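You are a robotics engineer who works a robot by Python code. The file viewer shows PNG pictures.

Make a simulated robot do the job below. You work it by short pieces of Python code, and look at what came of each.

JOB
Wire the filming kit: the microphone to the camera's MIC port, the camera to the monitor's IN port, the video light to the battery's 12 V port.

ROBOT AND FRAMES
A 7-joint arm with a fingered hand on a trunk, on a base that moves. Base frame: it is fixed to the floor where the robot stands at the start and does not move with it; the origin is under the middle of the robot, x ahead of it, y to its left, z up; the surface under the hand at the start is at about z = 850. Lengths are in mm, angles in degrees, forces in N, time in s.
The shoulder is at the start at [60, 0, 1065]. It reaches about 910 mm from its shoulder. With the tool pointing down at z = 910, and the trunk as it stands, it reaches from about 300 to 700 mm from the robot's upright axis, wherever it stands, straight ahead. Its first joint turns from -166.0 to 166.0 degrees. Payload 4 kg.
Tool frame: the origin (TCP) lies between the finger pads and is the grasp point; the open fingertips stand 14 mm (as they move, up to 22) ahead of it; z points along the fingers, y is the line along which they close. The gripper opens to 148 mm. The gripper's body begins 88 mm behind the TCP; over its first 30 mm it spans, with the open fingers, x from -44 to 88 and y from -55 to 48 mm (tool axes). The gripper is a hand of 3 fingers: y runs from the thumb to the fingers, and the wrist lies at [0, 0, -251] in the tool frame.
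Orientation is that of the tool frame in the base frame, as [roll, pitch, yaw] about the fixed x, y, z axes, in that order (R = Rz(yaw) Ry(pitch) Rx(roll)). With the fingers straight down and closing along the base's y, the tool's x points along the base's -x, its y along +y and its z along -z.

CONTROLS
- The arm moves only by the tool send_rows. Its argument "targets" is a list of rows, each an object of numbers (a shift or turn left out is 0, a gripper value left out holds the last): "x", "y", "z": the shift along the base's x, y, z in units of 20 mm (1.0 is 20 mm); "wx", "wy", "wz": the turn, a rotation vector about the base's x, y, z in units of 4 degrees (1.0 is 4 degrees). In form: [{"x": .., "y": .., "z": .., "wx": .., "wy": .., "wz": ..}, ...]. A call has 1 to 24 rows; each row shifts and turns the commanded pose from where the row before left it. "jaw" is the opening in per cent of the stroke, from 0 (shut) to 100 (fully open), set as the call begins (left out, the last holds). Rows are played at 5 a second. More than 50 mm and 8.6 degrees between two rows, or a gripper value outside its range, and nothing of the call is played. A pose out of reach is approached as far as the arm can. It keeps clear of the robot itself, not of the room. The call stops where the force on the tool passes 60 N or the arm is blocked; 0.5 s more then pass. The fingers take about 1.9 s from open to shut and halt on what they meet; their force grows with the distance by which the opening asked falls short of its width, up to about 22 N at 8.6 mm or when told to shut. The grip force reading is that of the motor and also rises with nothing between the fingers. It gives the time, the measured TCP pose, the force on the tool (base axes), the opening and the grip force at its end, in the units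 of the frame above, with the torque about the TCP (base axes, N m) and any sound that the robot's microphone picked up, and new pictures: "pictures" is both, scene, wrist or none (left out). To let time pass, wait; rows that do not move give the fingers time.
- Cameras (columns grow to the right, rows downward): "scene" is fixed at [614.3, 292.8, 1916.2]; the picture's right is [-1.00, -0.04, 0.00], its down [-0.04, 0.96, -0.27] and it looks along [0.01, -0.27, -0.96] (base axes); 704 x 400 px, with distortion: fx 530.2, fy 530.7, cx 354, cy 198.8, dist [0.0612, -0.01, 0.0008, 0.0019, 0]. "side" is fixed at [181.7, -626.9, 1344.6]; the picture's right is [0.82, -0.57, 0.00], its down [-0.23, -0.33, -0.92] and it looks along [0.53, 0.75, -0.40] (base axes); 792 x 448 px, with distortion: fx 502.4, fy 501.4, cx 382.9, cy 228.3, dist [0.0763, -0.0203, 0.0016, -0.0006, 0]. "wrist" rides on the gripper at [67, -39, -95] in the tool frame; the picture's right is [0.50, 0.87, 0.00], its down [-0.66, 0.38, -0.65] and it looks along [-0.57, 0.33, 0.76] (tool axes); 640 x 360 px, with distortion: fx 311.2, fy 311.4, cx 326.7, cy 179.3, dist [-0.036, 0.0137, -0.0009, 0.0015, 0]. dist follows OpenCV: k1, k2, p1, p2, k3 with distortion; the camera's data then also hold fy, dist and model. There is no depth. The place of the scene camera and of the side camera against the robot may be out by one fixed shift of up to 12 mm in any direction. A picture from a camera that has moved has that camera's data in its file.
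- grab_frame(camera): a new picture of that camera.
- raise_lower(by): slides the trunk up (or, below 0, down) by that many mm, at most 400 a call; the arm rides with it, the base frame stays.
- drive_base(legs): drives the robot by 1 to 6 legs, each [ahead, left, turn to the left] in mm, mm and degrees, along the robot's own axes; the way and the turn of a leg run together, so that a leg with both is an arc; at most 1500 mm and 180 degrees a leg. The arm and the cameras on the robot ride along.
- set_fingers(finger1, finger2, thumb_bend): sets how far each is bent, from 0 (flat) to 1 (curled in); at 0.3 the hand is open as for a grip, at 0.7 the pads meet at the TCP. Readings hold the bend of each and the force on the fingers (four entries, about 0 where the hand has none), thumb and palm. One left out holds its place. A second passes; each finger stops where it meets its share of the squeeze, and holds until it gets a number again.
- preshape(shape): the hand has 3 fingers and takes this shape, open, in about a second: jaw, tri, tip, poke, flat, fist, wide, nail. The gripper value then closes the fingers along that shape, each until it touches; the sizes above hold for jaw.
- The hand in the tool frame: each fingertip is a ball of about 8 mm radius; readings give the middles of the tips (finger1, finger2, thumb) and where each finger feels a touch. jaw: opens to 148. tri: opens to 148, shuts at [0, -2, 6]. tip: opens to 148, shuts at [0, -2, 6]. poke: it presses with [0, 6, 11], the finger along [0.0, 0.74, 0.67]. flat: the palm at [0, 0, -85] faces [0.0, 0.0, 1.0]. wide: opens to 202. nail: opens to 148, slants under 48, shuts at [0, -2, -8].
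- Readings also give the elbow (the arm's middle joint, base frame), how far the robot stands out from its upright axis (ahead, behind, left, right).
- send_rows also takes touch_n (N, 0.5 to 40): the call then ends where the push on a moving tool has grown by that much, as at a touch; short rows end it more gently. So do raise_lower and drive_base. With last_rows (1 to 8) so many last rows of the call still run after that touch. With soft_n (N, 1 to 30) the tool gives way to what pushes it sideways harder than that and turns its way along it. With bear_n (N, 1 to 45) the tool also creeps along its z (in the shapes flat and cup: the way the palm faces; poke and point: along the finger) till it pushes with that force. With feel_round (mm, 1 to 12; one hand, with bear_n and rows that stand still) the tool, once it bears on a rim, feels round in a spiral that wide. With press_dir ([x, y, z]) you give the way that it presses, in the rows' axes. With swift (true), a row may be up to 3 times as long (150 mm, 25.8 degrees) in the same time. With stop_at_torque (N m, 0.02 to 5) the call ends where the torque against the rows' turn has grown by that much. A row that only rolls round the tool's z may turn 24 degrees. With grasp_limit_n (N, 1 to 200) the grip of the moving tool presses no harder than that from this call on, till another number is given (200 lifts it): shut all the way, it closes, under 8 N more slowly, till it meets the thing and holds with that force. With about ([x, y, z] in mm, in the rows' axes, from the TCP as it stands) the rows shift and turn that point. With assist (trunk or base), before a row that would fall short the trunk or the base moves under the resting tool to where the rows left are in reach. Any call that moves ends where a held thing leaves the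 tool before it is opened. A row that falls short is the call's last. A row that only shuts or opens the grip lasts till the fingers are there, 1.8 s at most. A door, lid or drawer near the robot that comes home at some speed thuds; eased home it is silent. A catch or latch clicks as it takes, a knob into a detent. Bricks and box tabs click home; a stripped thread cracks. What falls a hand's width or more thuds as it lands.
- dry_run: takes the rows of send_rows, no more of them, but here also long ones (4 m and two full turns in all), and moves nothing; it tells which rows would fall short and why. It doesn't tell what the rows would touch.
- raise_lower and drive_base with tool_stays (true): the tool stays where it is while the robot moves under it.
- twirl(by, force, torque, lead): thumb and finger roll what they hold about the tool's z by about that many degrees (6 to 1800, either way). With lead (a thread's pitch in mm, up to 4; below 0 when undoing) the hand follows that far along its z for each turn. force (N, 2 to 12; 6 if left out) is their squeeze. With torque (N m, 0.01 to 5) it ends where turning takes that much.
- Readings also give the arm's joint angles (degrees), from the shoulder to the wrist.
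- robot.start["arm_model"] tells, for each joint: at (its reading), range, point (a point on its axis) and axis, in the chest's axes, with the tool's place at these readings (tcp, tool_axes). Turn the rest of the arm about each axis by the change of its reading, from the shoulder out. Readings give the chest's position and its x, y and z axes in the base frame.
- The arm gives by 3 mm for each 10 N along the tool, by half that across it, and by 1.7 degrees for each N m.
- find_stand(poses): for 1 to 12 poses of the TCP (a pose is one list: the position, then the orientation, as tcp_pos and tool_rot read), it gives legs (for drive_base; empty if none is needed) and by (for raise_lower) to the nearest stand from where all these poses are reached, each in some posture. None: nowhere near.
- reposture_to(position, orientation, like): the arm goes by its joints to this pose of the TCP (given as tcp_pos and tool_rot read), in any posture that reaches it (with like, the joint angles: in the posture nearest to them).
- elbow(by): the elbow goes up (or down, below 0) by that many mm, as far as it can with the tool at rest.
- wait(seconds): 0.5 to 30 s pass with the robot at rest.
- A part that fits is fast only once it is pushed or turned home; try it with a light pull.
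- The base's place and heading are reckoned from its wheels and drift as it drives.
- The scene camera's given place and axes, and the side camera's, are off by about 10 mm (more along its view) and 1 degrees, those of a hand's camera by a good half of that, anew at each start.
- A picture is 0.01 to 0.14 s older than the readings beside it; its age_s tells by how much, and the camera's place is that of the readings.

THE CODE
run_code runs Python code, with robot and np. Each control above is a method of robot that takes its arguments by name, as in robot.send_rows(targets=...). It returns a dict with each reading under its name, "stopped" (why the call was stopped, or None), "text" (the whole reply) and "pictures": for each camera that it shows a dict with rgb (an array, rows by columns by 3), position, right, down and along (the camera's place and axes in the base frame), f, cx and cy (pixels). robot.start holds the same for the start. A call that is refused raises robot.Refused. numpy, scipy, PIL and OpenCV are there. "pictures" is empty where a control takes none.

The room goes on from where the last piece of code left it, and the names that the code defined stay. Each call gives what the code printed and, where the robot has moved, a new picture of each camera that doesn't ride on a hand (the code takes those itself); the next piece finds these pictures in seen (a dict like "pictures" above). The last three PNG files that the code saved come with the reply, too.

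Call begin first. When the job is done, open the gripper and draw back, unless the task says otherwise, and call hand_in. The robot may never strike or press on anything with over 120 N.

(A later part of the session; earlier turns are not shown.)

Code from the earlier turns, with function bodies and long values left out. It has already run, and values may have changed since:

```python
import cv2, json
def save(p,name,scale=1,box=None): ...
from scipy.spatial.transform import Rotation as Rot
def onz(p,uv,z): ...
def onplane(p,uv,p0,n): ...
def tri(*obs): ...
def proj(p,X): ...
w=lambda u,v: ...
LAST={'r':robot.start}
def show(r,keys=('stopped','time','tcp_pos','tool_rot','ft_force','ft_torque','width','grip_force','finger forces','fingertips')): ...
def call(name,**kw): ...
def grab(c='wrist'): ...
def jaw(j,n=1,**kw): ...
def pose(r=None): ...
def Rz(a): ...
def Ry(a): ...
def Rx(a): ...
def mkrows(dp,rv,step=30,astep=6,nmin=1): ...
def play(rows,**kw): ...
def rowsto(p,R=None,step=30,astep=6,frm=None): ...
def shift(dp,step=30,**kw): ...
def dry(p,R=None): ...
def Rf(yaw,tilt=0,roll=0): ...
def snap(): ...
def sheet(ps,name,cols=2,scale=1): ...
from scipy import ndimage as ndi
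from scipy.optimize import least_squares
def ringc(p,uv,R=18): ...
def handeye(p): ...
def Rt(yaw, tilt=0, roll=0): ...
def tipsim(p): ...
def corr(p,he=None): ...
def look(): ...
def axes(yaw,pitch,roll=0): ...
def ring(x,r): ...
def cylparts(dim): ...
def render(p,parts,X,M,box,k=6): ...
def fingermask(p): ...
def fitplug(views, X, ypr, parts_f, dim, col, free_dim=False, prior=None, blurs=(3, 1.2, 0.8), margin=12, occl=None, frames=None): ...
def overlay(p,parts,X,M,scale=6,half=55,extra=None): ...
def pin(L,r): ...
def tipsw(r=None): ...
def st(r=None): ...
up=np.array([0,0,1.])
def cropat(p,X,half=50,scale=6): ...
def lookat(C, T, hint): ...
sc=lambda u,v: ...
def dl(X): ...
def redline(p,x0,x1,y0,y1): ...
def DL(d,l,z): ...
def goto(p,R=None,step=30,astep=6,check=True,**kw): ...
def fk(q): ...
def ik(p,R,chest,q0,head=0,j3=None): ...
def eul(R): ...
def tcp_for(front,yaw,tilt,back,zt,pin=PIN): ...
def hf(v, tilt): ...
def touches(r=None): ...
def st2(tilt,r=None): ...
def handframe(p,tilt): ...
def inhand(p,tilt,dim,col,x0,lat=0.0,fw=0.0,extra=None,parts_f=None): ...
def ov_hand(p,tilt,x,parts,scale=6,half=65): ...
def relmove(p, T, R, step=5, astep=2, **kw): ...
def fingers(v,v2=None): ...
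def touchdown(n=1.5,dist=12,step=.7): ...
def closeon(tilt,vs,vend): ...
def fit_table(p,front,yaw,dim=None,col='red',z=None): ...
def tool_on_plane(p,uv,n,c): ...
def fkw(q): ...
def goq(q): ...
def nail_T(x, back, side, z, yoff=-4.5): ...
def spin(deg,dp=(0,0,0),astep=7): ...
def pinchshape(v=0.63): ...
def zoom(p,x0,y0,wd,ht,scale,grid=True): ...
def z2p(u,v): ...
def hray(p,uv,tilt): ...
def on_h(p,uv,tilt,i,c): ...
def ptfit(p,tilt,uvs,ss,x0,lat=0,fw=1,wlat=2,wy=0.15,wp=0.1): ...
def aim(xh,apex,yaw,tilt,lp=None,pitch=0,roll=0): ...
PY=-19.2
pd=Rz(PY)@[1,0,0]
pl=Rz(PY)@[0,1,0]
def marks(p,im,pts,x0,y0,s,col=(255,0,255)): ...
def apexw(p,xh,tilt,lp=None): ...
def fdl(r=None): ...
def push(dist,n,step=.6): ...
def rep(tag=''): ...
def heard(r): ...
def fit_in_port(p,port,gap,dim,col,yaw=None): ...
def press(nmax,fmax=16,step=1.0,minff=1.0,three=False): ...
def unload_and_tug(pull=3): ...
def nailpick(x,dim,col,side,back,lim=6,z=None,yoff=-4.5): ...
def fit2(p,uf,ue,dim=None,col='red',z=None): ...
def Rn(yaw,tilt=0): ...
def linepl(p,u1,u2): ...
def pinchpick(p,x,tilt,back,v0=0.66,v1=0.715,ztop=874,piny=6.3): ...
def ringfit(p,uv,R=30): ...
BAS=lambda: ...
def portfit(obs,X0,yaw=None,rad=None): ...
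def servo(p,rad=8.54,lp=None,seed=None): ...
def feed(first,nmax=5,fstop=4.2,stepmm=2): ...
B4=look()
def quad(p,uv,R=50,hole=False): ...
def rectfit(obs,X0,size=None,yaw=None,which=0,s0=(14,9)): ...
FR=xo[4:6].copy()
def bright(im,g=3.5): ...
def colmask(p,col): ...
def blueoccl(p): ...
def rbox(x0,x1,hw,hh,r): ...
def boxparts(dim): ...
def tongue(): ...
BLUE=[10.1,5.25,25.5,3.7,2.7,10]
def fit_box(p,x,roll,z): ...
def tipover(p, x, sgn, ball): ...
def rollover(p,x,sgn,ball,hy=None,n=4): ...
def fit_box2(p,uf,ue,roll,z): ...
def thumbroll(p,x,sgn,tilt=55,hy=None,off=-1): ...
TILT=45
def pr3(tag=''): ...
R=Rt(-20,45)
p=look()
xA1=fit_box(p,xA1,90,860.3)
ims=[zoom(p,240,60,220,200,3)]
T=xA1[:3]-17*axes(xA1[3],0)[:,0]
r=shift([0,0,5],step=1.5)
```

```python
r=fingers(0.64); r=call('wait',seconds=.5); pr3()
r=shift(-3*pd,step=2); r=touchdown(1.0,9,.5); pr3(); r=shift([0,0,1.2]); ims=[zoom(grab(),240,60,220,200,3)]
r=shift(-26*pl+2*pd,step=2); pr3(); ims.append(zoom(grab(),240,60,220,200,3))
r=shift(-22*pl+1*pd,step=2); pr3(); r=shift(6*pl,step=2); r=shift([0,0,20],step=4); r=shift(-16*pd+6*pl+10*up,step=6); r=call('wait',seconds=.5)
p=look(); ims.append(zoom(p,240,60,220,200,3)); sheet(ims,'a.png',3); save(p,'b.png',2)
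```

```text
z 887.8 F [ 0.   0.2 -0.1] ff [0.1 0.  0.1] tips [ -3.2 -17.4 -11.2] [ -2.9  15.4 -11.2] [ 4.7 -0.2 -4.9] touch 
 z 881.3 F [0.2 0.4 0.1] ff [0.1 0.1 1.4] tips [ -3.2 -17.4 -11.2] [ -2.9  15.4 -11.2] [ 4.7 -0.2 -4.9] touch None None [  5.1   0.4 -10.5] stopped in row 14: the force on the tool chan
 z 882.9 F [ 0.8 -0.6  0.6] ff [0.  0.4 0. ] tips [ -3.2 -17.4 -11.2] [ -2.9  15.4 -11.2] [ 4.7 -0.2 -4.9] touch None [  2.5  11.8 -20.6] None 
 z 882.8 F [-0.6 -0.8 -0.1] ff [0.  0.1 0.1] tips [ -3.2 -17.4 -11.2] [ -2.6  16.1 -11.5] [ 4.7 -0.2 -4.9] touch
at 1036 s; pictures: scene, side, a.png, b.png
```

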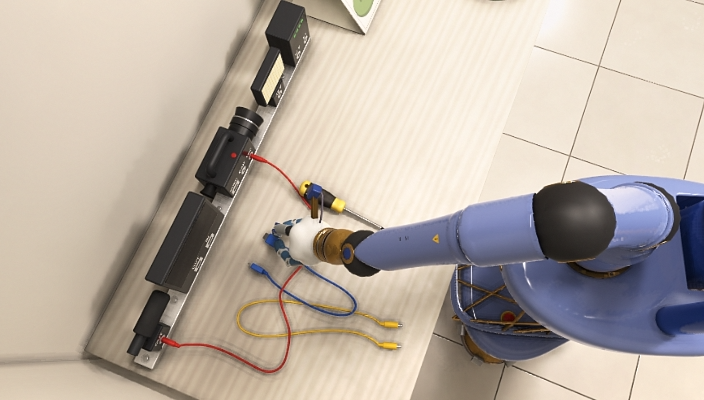

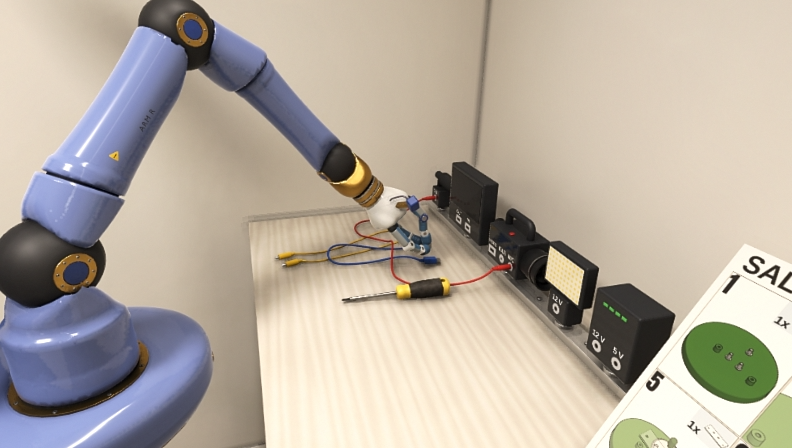

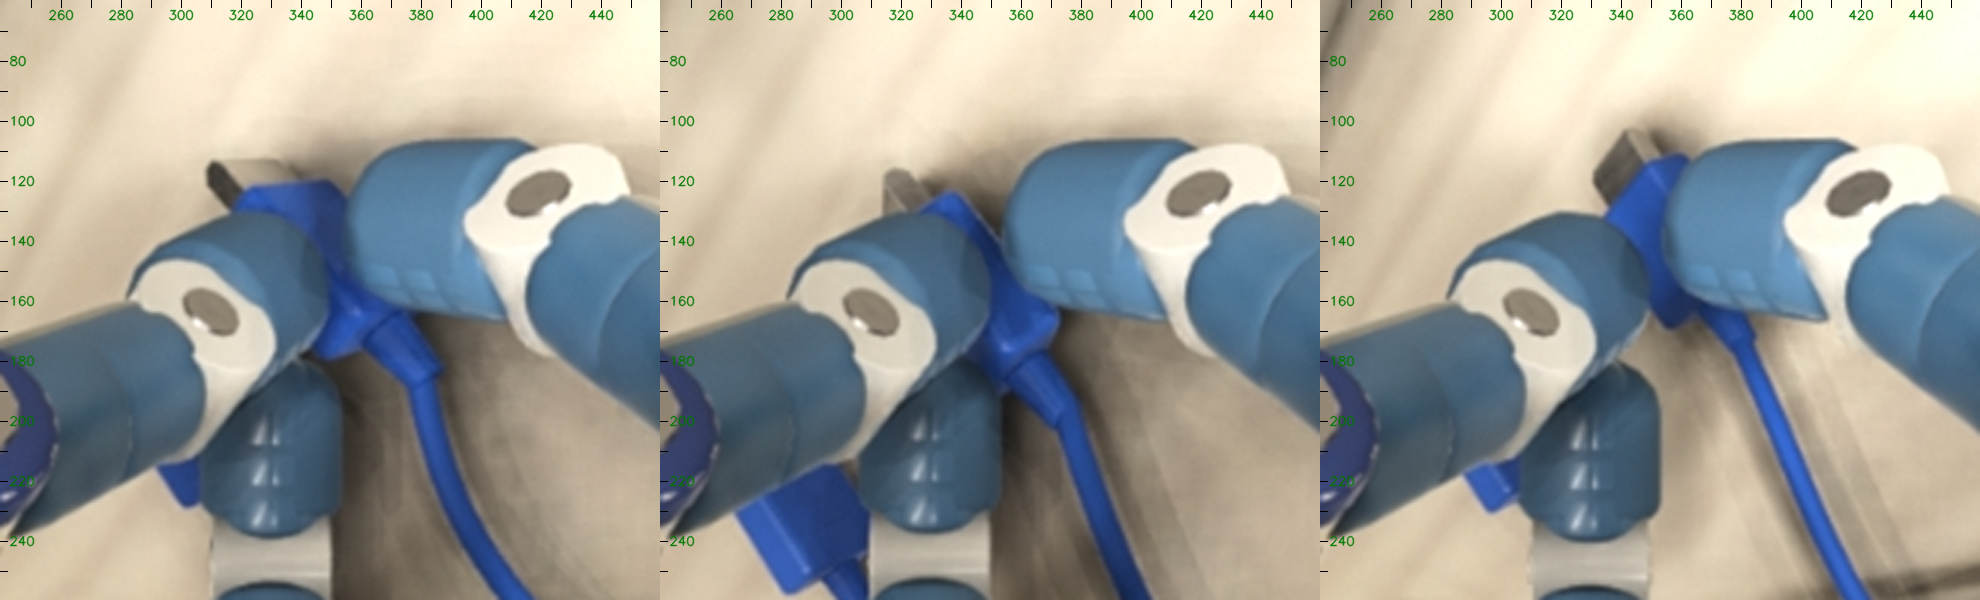

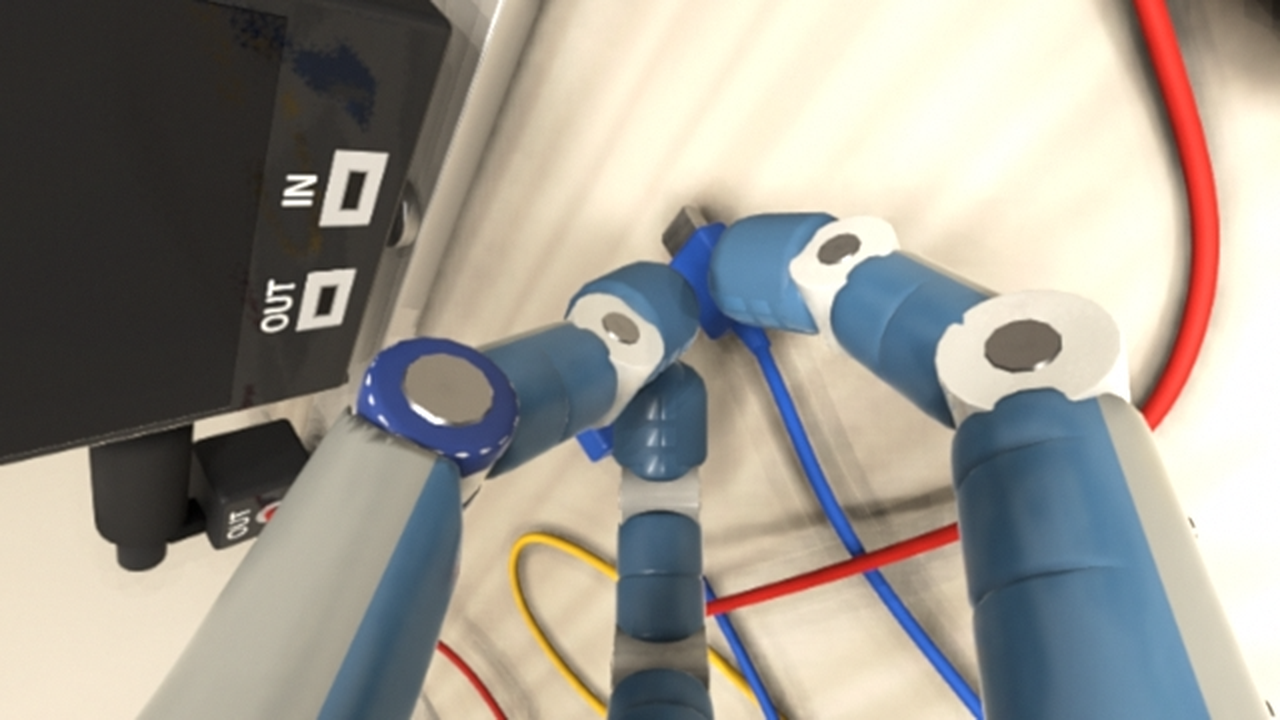

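```python
r=goto(DL(690,350,975),Rt(-22,30),step=12,astep=3); r=pinchshape(0.60); TILT=30
r=goto(DL(700,350,908),Rt(-25,30),step=12); r=call('wait',seconds=.5); p=look(); save(p,'a.png',2); print(r['joint angles'])
```

```text
[-2.6, 37.3, 9.7, 92.0, -43.4, 32.9, -112.7]
at 1046 s; pictures: scene, side, a.png
```

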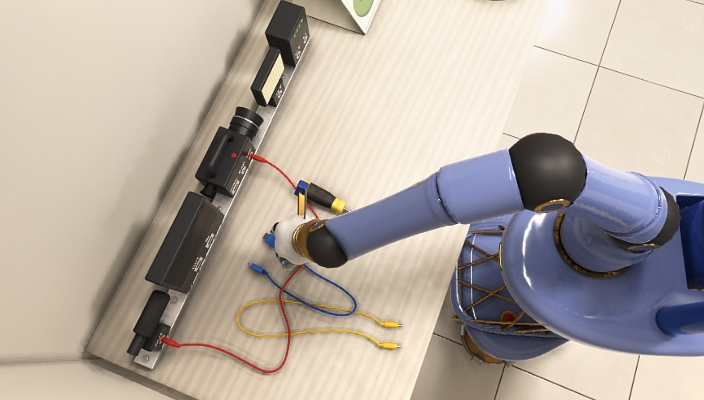

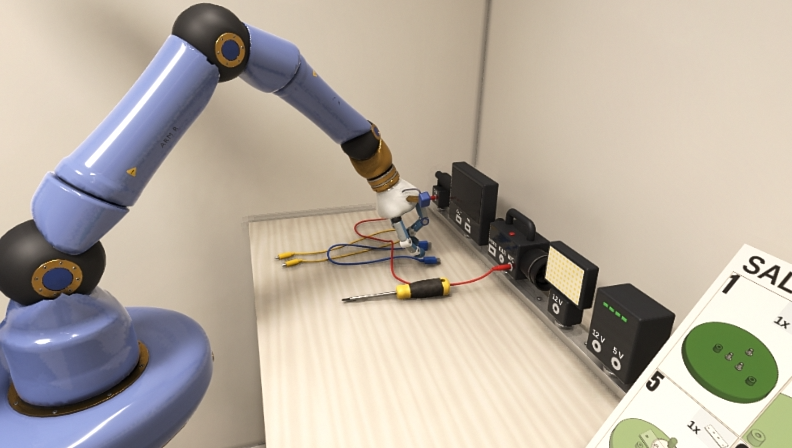

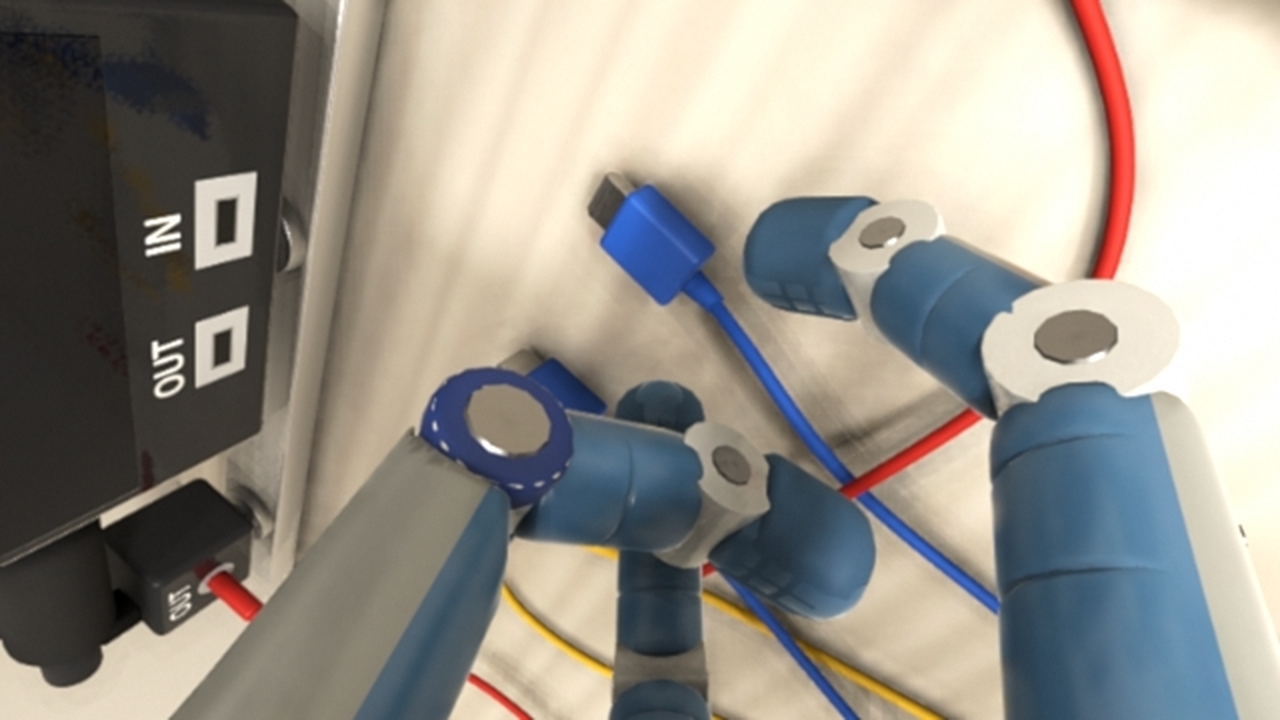

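```python
ZB=855.6
xA1=fit_box2(p,w(627,211),w(715,303),0,ZB)
r=call('send_rows',targets=[{}],grasp_limit_n=16)
T,R=tcp_for(xA1[:3],xA1[3],30,18,886,np.array([0,8.5,5.7])); r=relmove(p,T,R); r=call('wait',seconds=.5); p=look()
xA1=fit_box(p,xA1,0,ZB); print(xA1); a=overlay(p,boxparts(BLUE)+tongue(),xA1[:3],axes(xA1[3],xA1[4],0),4,80)
pa,pb=pinchpick(p,xA1,30,18,v0=0.625,v1=0.715,ztop=875,piny=8.5)
sheet([a,zoom(pa,250,70,160,160,4),zoom(pb,250,70,160,160,4)],'a.png',3)
```

```text
plug [812.8  87.2 855.6 -28.9  -0.2] [737.1 353.5 855.6]
[812.8  88.4 855.7 -29.   -0.9]
z 870.0 F [0.1, 0.7, 1.6] ff [0.6, 0.8] tips [ -7.9 -20.4 -10.2] [ -7.6  19.6 -11.2] touch [ -5.5 -16.6 -19.8] [ -5.3  16.  -20.5] - stopped in row 14: the force on the tool 
z 870.3 F [0.3, -0.59, 1.22] ff [1.2, 0.9] tips [ -7.5 -19.4 -11.4] [ -7.6  19.6 -11.2] touch [ -5.6 -16.5 -20.5] [ -5.9  15.7 -20.2] -  
z 870.1 F [-0.31, -0.18, 0.19] ff [0.1, 0.5] tips [ -6. -20. -11.] [ -7.3  18.7 -11.6] touch - [ -4.8  15.6 -20.2] -  
z 873.5 F [-0.51, 0.59, 1.88] ff [4.6, 8.2] tips [ -2.6 -16.1 -12.9] [ -2.   17.1 -13.5] touch [ -3.  -10.1 -15. ] [ -2.4  13.2 -16.2] -  
z 873.9 F [0.7, 0.1, 2.3] ff [4.5, 5.9] tips [ -2.6 -16.1 -12.9] [ -3.7  16.9 -13.1] touch [ -2.5 -10.1 -13.7] [ -3.6  12.2 -13.6] -  
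z 883.1 F [0.04, 0.07, 0.1] ff [4.8, 5.0] tips [ -2.6 -16.1 -12.9] [ -4.7  17.4 -13.6] touch [ -2.3 -11.2 -14.2] [ -4.1  10.6 -13.5] -
at 1060 s; pictures: scene, side, a.png
```

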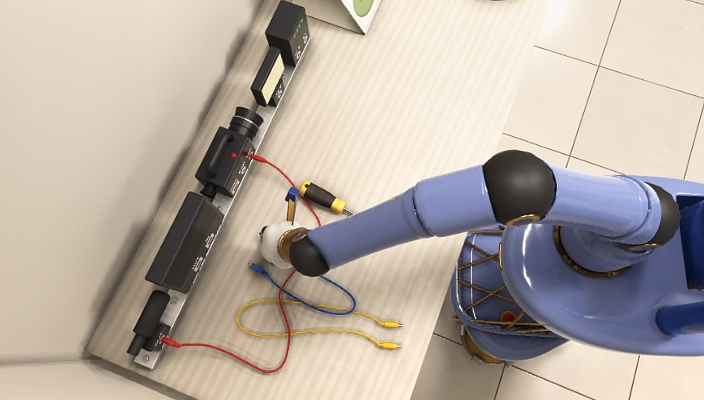

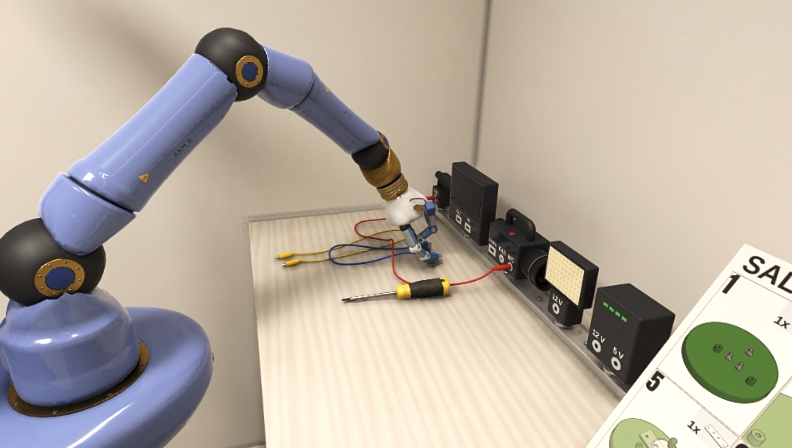

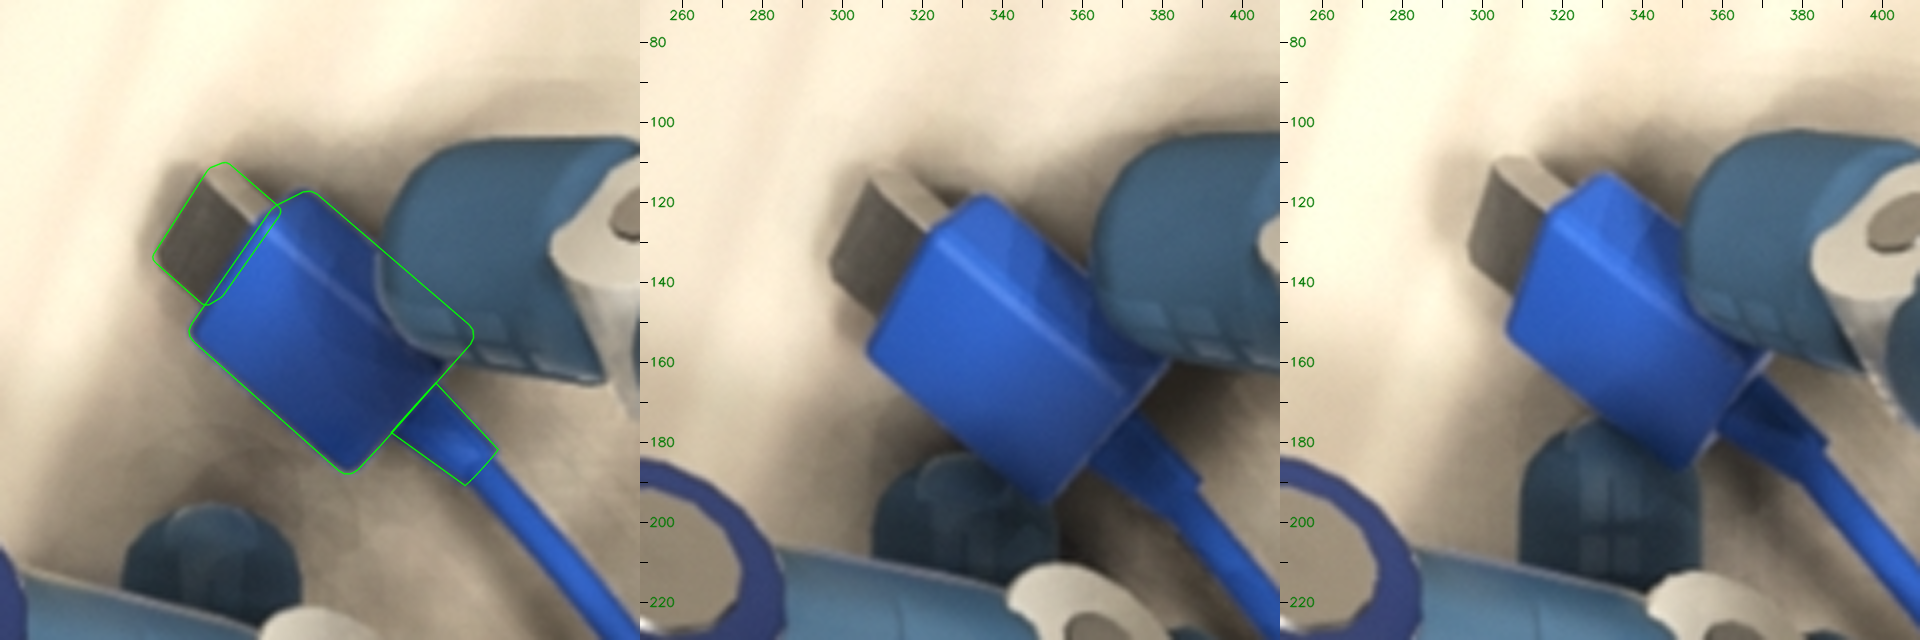

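```python
VID=onplane(B4,w(797,52),DL(830,0,0),pd); print(VID,dl(VID))
PORT=VID.copy()
p0,R0=pose(); r=goto(DL(745,325,905),Rt(-25,30),step=4,astep=2); st2(30)
r=goto(VID-62*pd+15*up,Rt(-21,30),step=4,astep=2); p=rep(); st2(30); print(LAST['r']['joint angles'])
save(p,'a.png',2); ZX,ZY,ZS=280,85,8; save(zoom(p,ZX,ZY,125,120,ZS),'b.png')
```

```text
[877.6  -3.6 901. ] [828.5 289.6 901. ]
z 904.7 F [0.2, 0.3, 0.4] ff [4.7, 5.1] tips [ -2.6 -16.1 -12.9] [ -4.7  17.4 -13.6] touch [ -3.1 -11.3 -14.5] [ -5.1  11.4 -14.2] -  
 tcp [-62.3  -2.2  14.4] F [ 0.3 -0.  -0.2] ff [4.7, 5.0] tips [ -2.6 -16.1 -12.9] [ -5.2  16.8 -14.8]
z 914.7 F [0.31, -0.13, -0.23] ff [4.7, 5.0] tips [ -2.6 -16.1 -12.9] [ -5.2  16.8 -14.8] touch [ -3.6 -10.9 -14.2] [ -4.3  10.5 -14.3] -  
[10.8, 41.9, 16.0, 83.4, -40.1, 32.7, -130.4]
at 1066 s; pictures: scene, side, a.png, b.png
```

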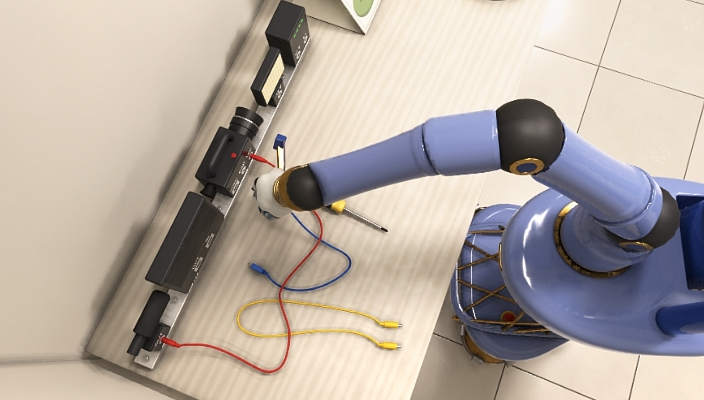

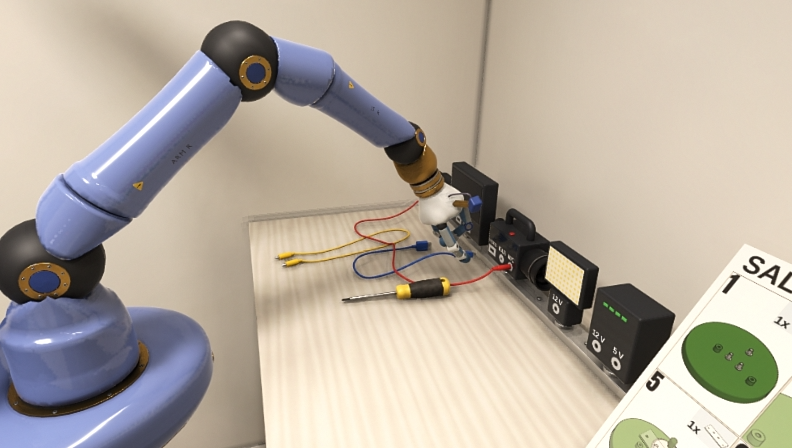

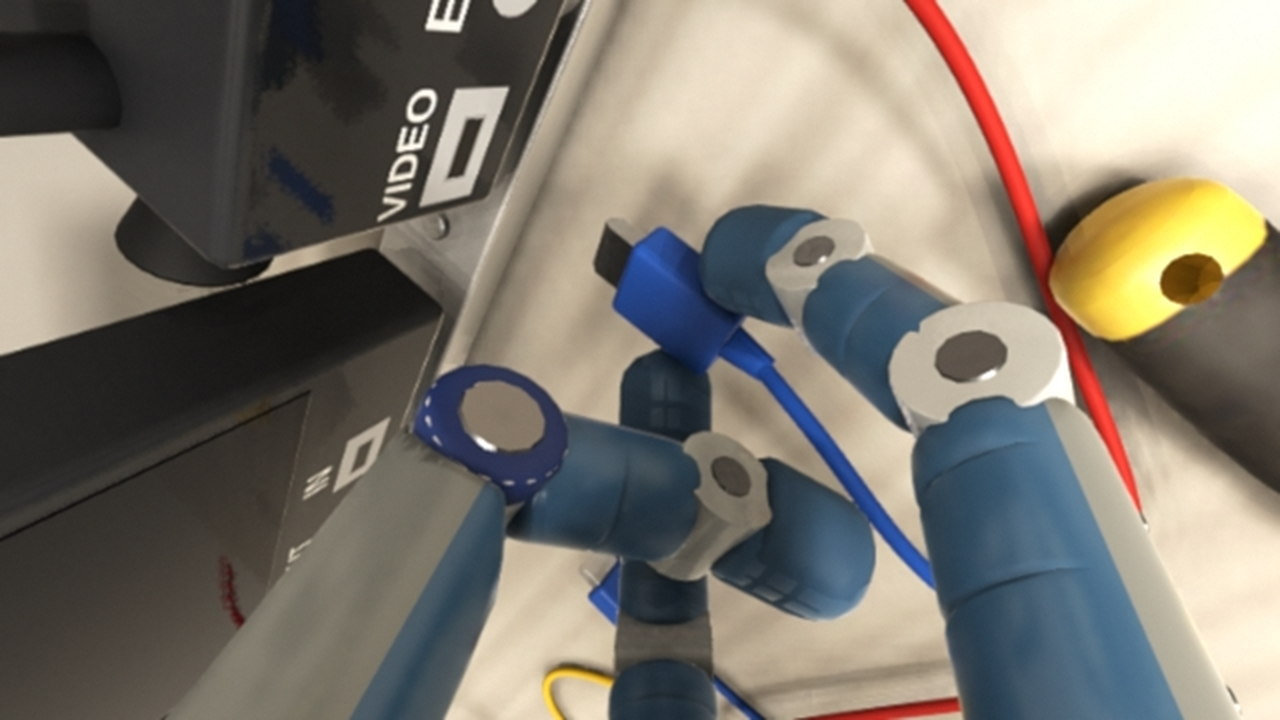

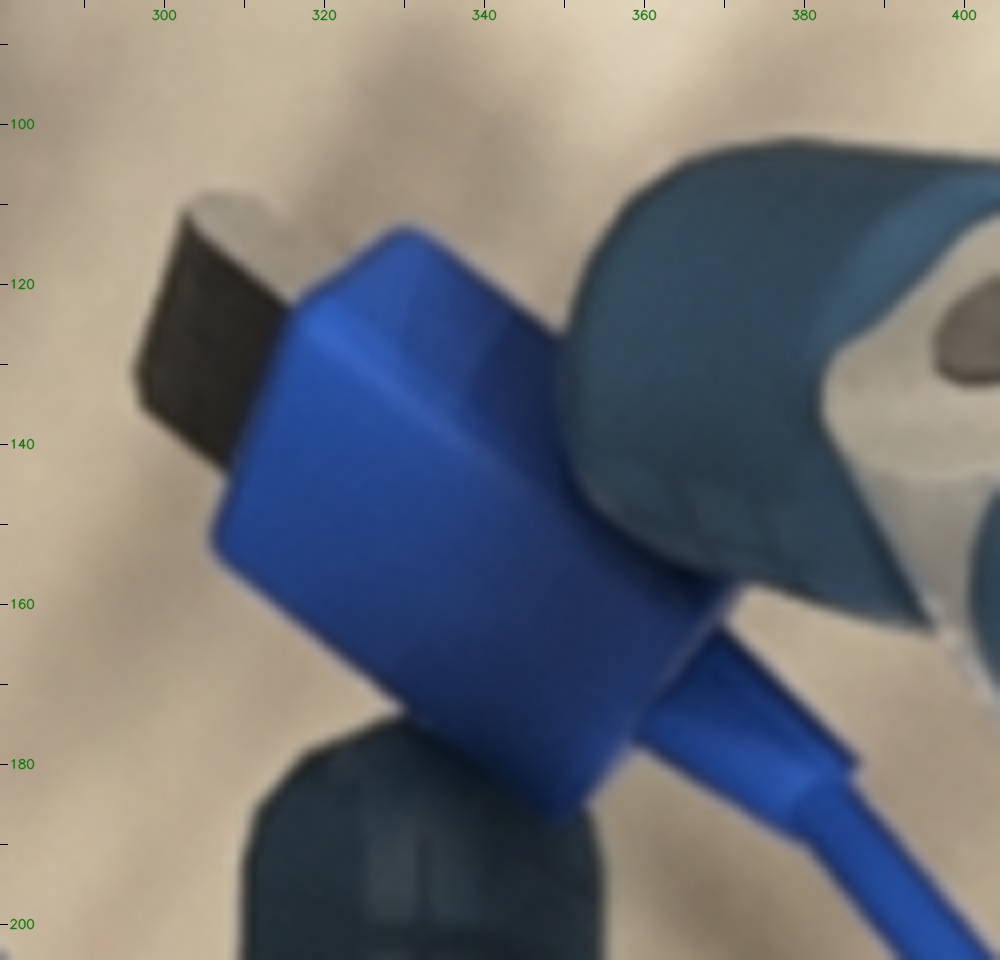

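```python
def fit6(p,x0,lat=None,fw=-4,wl=1.5,col='blue',pf=None,dim=None,occl=None,tilt=None,zpr=None):
    pf=pf or boxparts; dim=dim or BLUE; parts=pf(dim); O,Rr=handframe(p,TILT if tilt is None else tilt); x=np.array(x0,float)
    getp=lambda x:(O+Rr@x[:3],Rr@axes(*x[3:6]))
    m_=colmask(p,col); oc=(occl or blueoccl)(p)
    for bl in (2.5,1.2,.8):
        X_,M=getp(x); uv=proj(p,np.vstack(parts)@M.T+X_); box=(int(uv[:,0].min()-12),int(uv[:,1].min()-12),int(uv[:,0].max()+12),int(uv[:,1].max()+12))
        sl=(slice(box[1],box[3]),slice(box[0],box[2])); m=m_[sl]
        wt=(~oc[sl]&ndi.binary_dilation(render(p,parts,X_,M,box)>.5,iterations=int(3+2*bl))).astype(np.float32)
        def f(x):
            X_,M=getp(x); a=axes(*x[3:6])[:,0]
            out=[cv2.GaussianBlur((cv2.GaussianBlur(render(p,parts,X_,M,box),(0,0),0.5)-m)*wt,(0,0),bl).ravel()]
            if lat is not None: out.append([(x[1]+(fw-x[0])/a[0]*a[1]-lat)*wl])
            if zpr is not None: out.append([(x[2]+(fw-x[0])/a[0]*a[2]-zpr)*wl])
            out.append(x[3:6]*.01)
            return np.concatenate(out)
        stp=np.r_[[.25]*3,[.8]*3]
        sol=least_squares(f,x,lambda x:np.array([(f(x+e)-f(x-e))/(2*e.sum()) for e in np.diag(stp)]).T,max_nfev=20); x=sol.x
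    return x
def inworld(p,x):
    O,Rr=handframe(p,TILT); M=Rr@axes(*x[3:6]); y,pt,ro=Rot.from_matrix(M).as_euler('ZYX',degrees=True); return O+Rr@x[:3],M,np.array([y,-pt,ro])
xa_=fit6(pa,[14,0,-14.5,0,0,0],zpr=ZB-pa['tcpc'][2]); print('table',xa_,inworld(pa,xa_)[2])
xh=fit6(p,[14,0,-13,0,0,-8],lat=-.2); print('hand',xh,inworld(p,xh)[2])
xh2=fit6(pb,[14,0,-13,0,0,-8],lat=-.2); print('hand',xh2)
def ov(p,x,s=7,h=62,parts=None):
    X,M,_=inworld(p,x); return overlay(p,parts or boxparts(BLUE)+tongue()+[rbox(-25.5,0,10.1,.1,.05)+[0,0,5.2]],X,M,s,h)
sheet([ov(pa,xa_),ov(p,xh)],'a.png')
def slot(p,seed=None,which=0):
    c=quad(p,proj(p,PORT)[0] if seed is None else seed); x,e=rectfit([(p,c)],PORT,size=FR,yaw=PY); return x,e
x,e=slot(p); print(x,e,(x[:3]-PORT)@BAS())
```

```text
table [ 13.4  -0.9 -13.2   0.8  -0.9 -10.7] [-28.5  -0.9 -10.8]
hand [ 16.4  -0.5 -15.4   2.5   1.  -22.1] [-18.5   1.1 -22.2]
hand [ 15.9  -1.4 -14.    2.2   0.7 -20.7]
[879.9  -4.7 899.5 -18.9  14.5   8.6] 0.12454189951686816 [ 2.5 -0.3 -1.5]
at 1066 s; pictures: a.png
```

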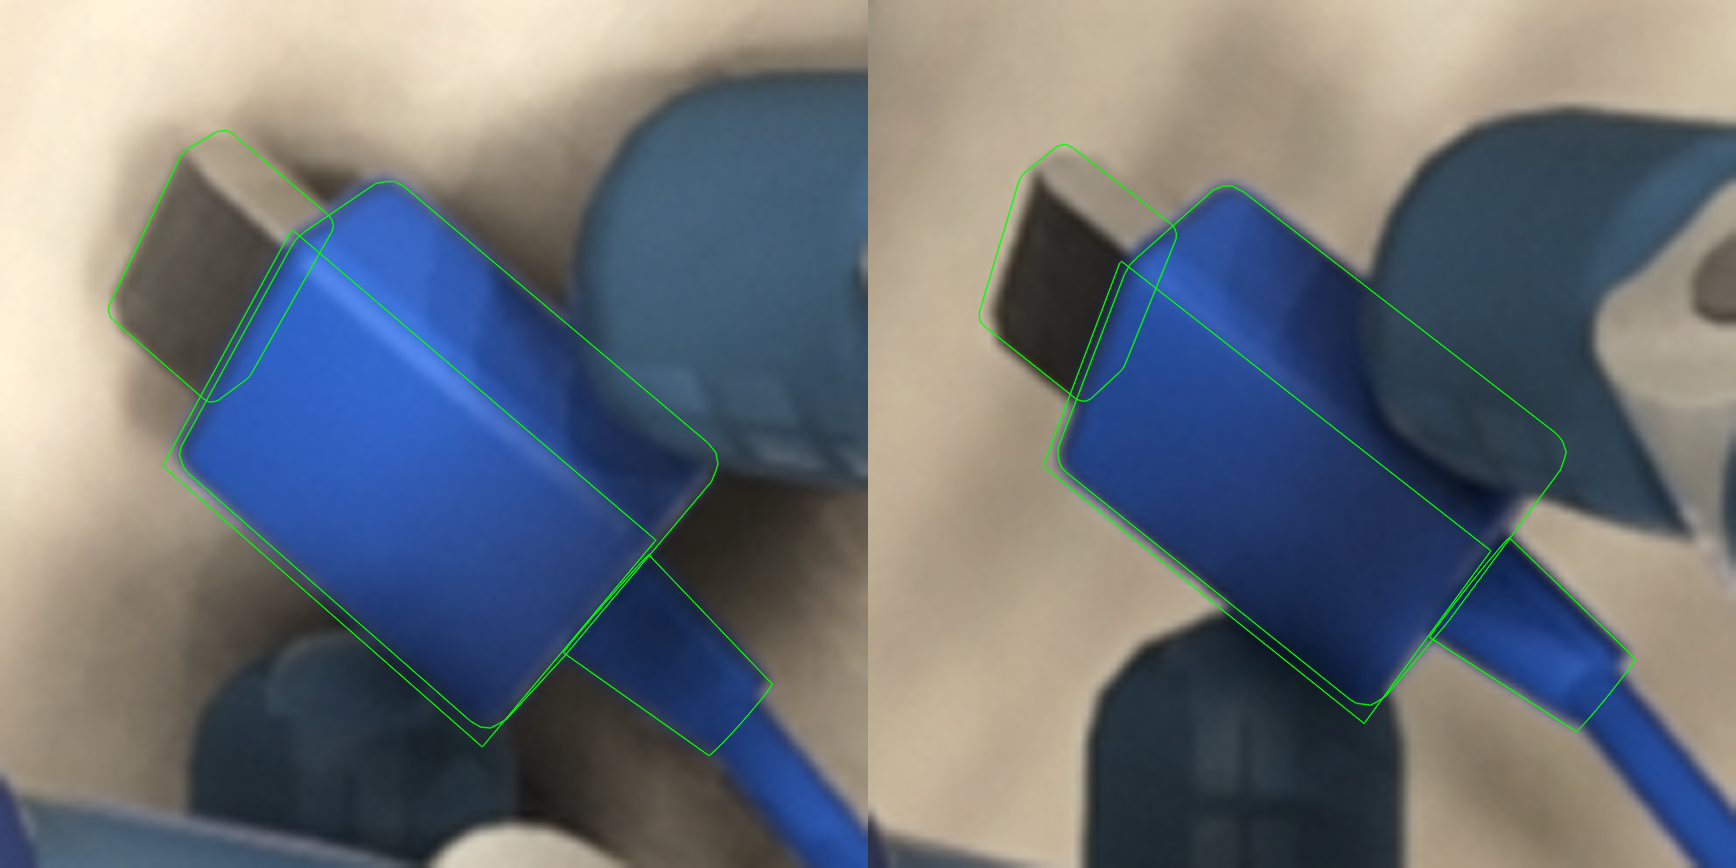

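```python
PORT=x[:3].copy(); VID=PORT.copy()
xh[5]=-19; LT=8.5
T,R=aim(xh,PORT-14*pd,PY,TILT,lp=LT,roll=xh[5]); print(T-p['tcpc'],dry(T,R))
r=relmove(p,T,R,2.5,1.5,touch_n=2.5); heard(r); p=rep(); st2(30); print(LAST['r']['joint angles'])
def servo6(p,seed=None):
    x,e=slot(p,seed); X,M,ang_=inworld(p,xh); A=X+LT*M[:,0]
    print('slot',x[:4],round(e,2),'slot-tip',(x[:3]-A)@BAS(),'plug ypr',ang_)
    assert np.linalg.norm(x[:3]-PORT)<8 and e<.6,'slot fit is off'
    return x[:3],A
save(p,'a.png',2); save(ov(p,xh,6,80),'b.png')
po,A=servo6(p)
```

```text
[24.7 -8.8 -1.4] every row is in reach
fingertips at the last pose, as now bent (base frame): [[836.0, -5.0, 899.0], [844.0, 26.0, 908.0], [800.0, 14.0, 936.0]]
 tcp [-37.9  -0.6  15.1] F [ 0.1  0.  -0.3] ff [4.7, 4.9] tips [ -2.6 -16.1 -12.9] [ -5.2  16.8 -14.8]
z 915.2 F [0.1, -0.01, -0.28] ff [4.7, 4.9] tips [ -2.6 -16.1 -12.9] [ -5.2  16.8 -14.8] touch [ -3.5 -11.2 -14.6] [ -4.6  10.8 -13.9] -  
[29.1, 47.9, 33.3, 80.5, -27.6, 26.1, -144.2]
slot [880.1  -2.5 899.4 -18.8] 0.17 slot-tip [13.  -1.5  0.5] plug ypr [-18.7   0.2   0.4]
at 1069 s; pictures: scene, side, a.png, b.png
```

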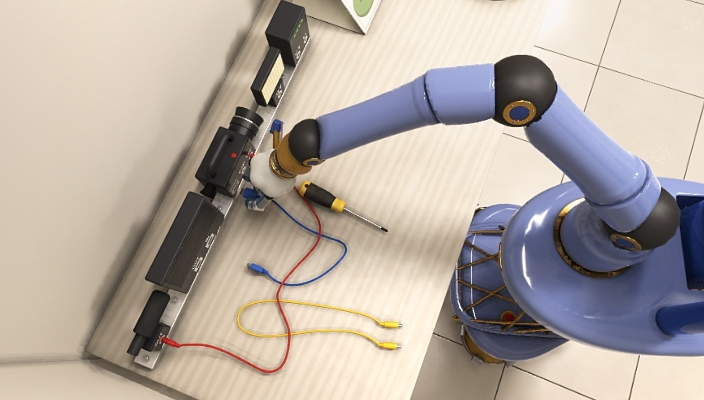

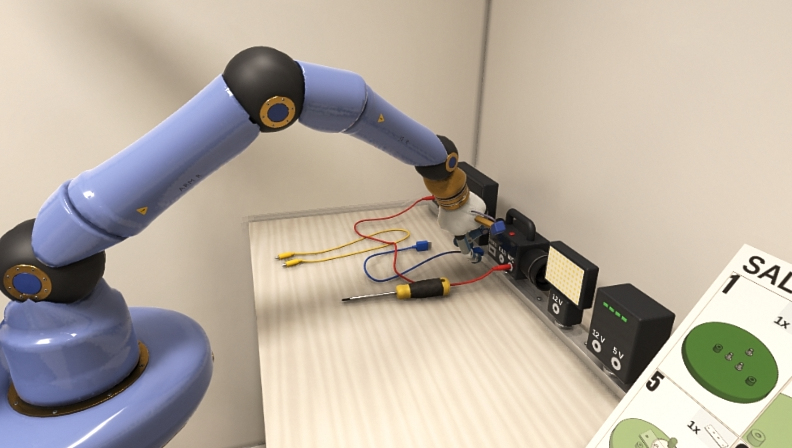

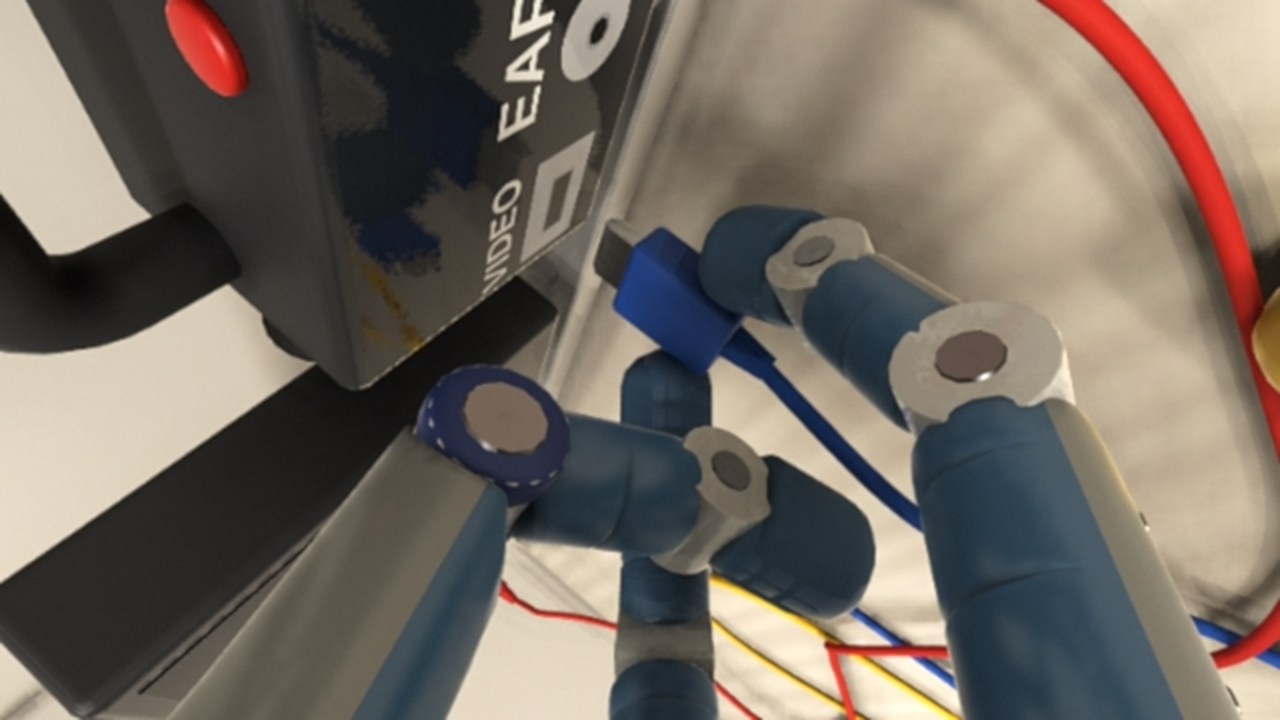

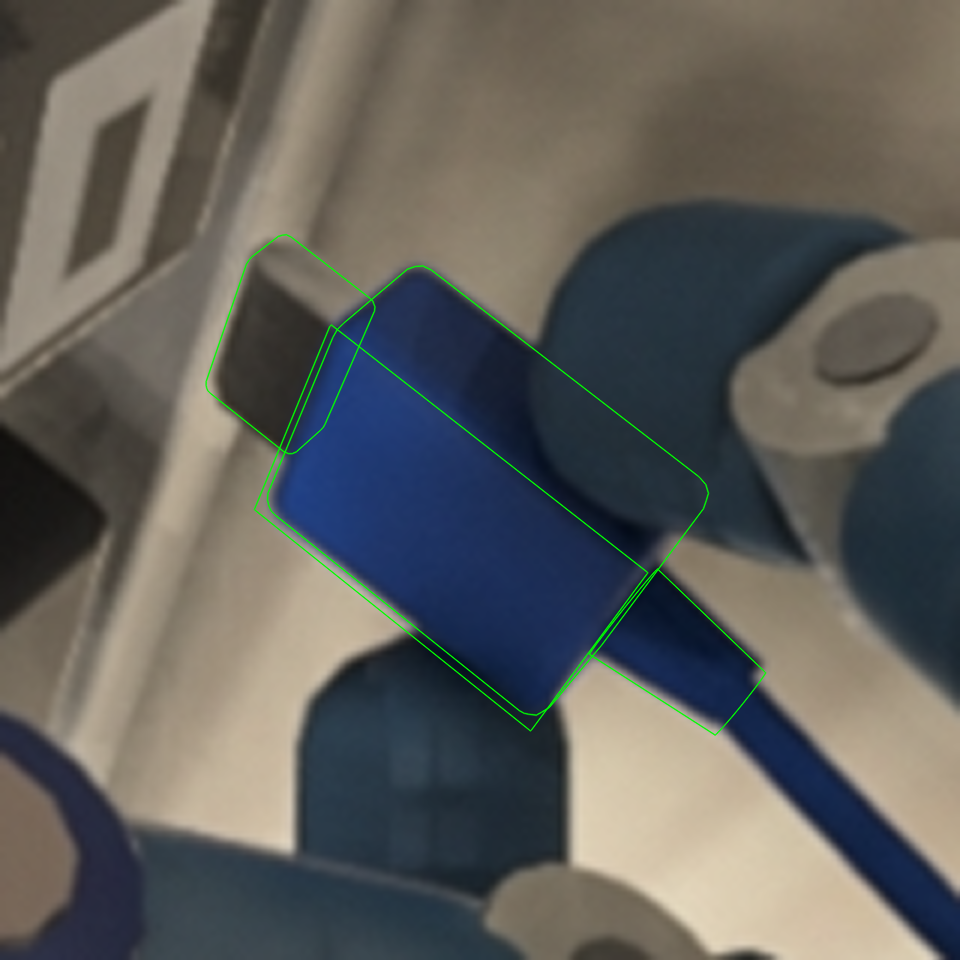

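```python
PORT=po.copy()
r=shift(po-A-4*pd,step=1.5,touch_n=1.5); heard(r); p=rep()
save(zoom(p,260,70,110,100,9),'a.png')
po,A=servo6(p)
```

```text
tcp [-30.4  -3.7  16.2] F [-0.7 -0.1  0.2] ff [4.7, 4.9] tips [ -2.6 -16.1 -12.9] [ -5.2  16.8 -14.8]
slot [812.7 -66.6 975.9 -19.2] 0.24 slot-tip [-37.2 -82.4  75.3] plug ypr [-18.7   0.2   0.4]
Traceback (most recent call last):
  File "code147", line 4, in <module>
    po,A=servo6(p)
         ~~~~~~^^^
  File "code146", line 8, in servo6
    assert np.linalg.norm(x[:3]-PORT)<8 and e<.6,'slot fit is off'
           ^^^^^^^^^^^^^^^^^^^^^^^^^^^^^^^^^^^^^
AssertionError: slot fit is off
at 1072 s; pictures: scene, side, a.png
```

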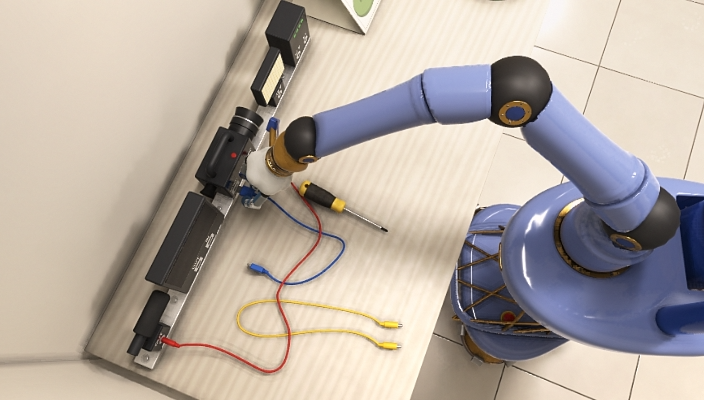

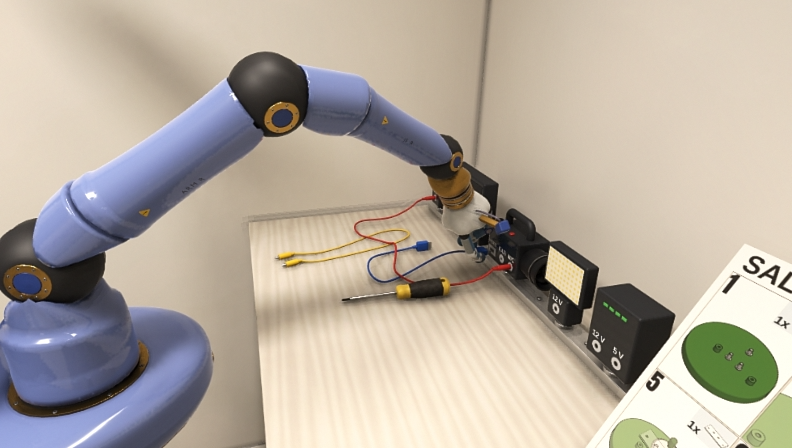

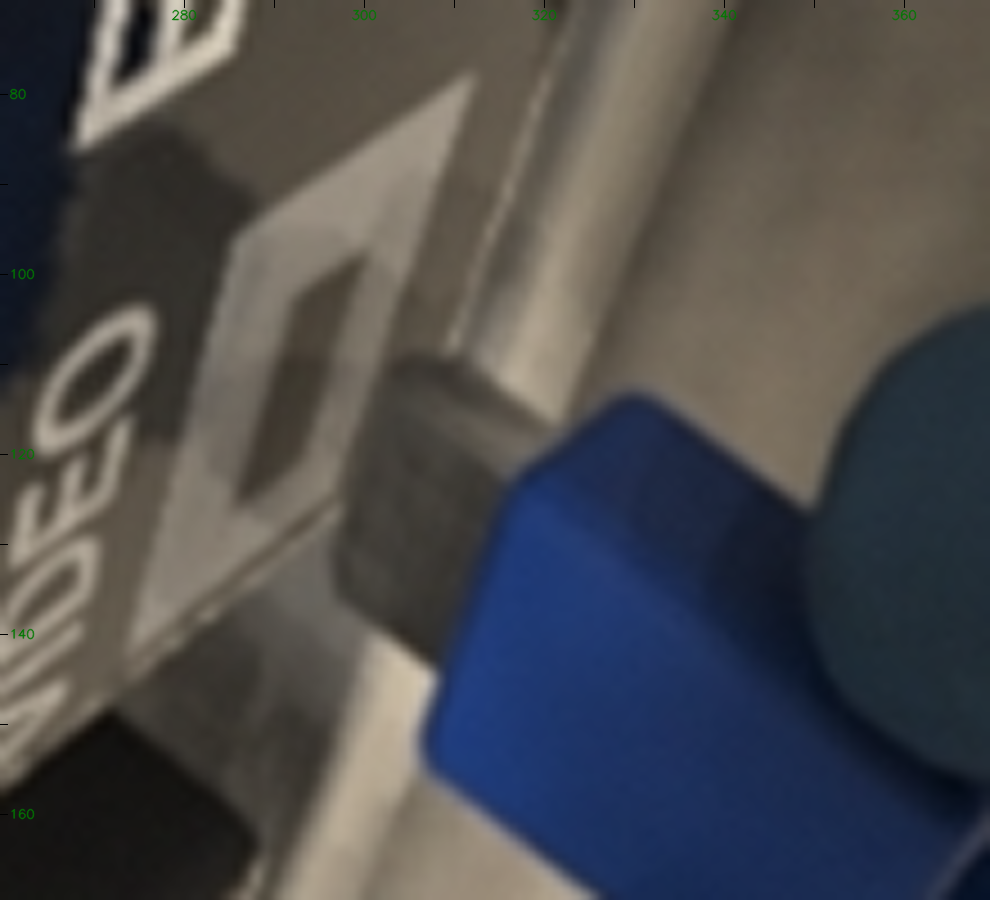

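```python
def slotman(p,uvs):
    # frame corners: top-right, bottom-right, bottom-left, top-left
    def f(x):
        l_=Rz(x[3])@[0,1,0]; X=x[:3]+np.array([s*FR[0]*l_+t*FR[1]*up for s,t in [(-1,1),(-1,-1),(1,-1),(1,1)]])
        return np.r_[(proj(p,X)-np.array(uvs)).ravel(),(x[3]-PY)*.5]
    s=least_squares(f,np.r_[PORT,PY]); X,M,ang_=inworld(p,xh); A=X+LT*M[:,0]
    print('slot',s.x,s.fun,'slot-tip',(s.x[:3]-A)@BAS()); return s.x[:3],A
ZX,ZY,ZS=260,70,9
po,A=slotman(p,[z2p(233,240),z2p(477,66),z2p(333,492),z2p(126,668)])
```

```text
slot [879.5  -3.3 900.7 -18.5] [-0.2 -0.1  0.2  0.3  0.5  0.1 -0.5 -0.3  0.3] slot-tip [ 5.1 -0.6 -0. ]
at 1072 s; pictures: none, as the robot has not moved
```

```python
PORT=po.copy()
r=shift(-0.6*pl+2.5*pd,step=1)
r=push(9,1.3,.6); heard(r); p=rep(); st2(30); save(zoom(p,270,80,110,100,9),'a.png')
```

```text
stopped: stopped in row 7: the force on the tool changed by as much as was aske
 tcp [-24.   -2.8  15.6] F [-1.1 -0.2  0.1] ff [5.0, 5.2] tips [ -2.6 -16.1 -12.9] [ -5.2  16.8 -14.8]
z 916.6 F [-1.13, 0.2, 0.13] ff [5.0, 5.2] tips [ -2.6 -16.1 -12.9] [ -5.2  16.8 -14.8] touch [ -3.2 -11.3 -14.9] [ -5.1  11.1 -15. ] -
at 1075 s; pictures: scene, side, a.png
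```

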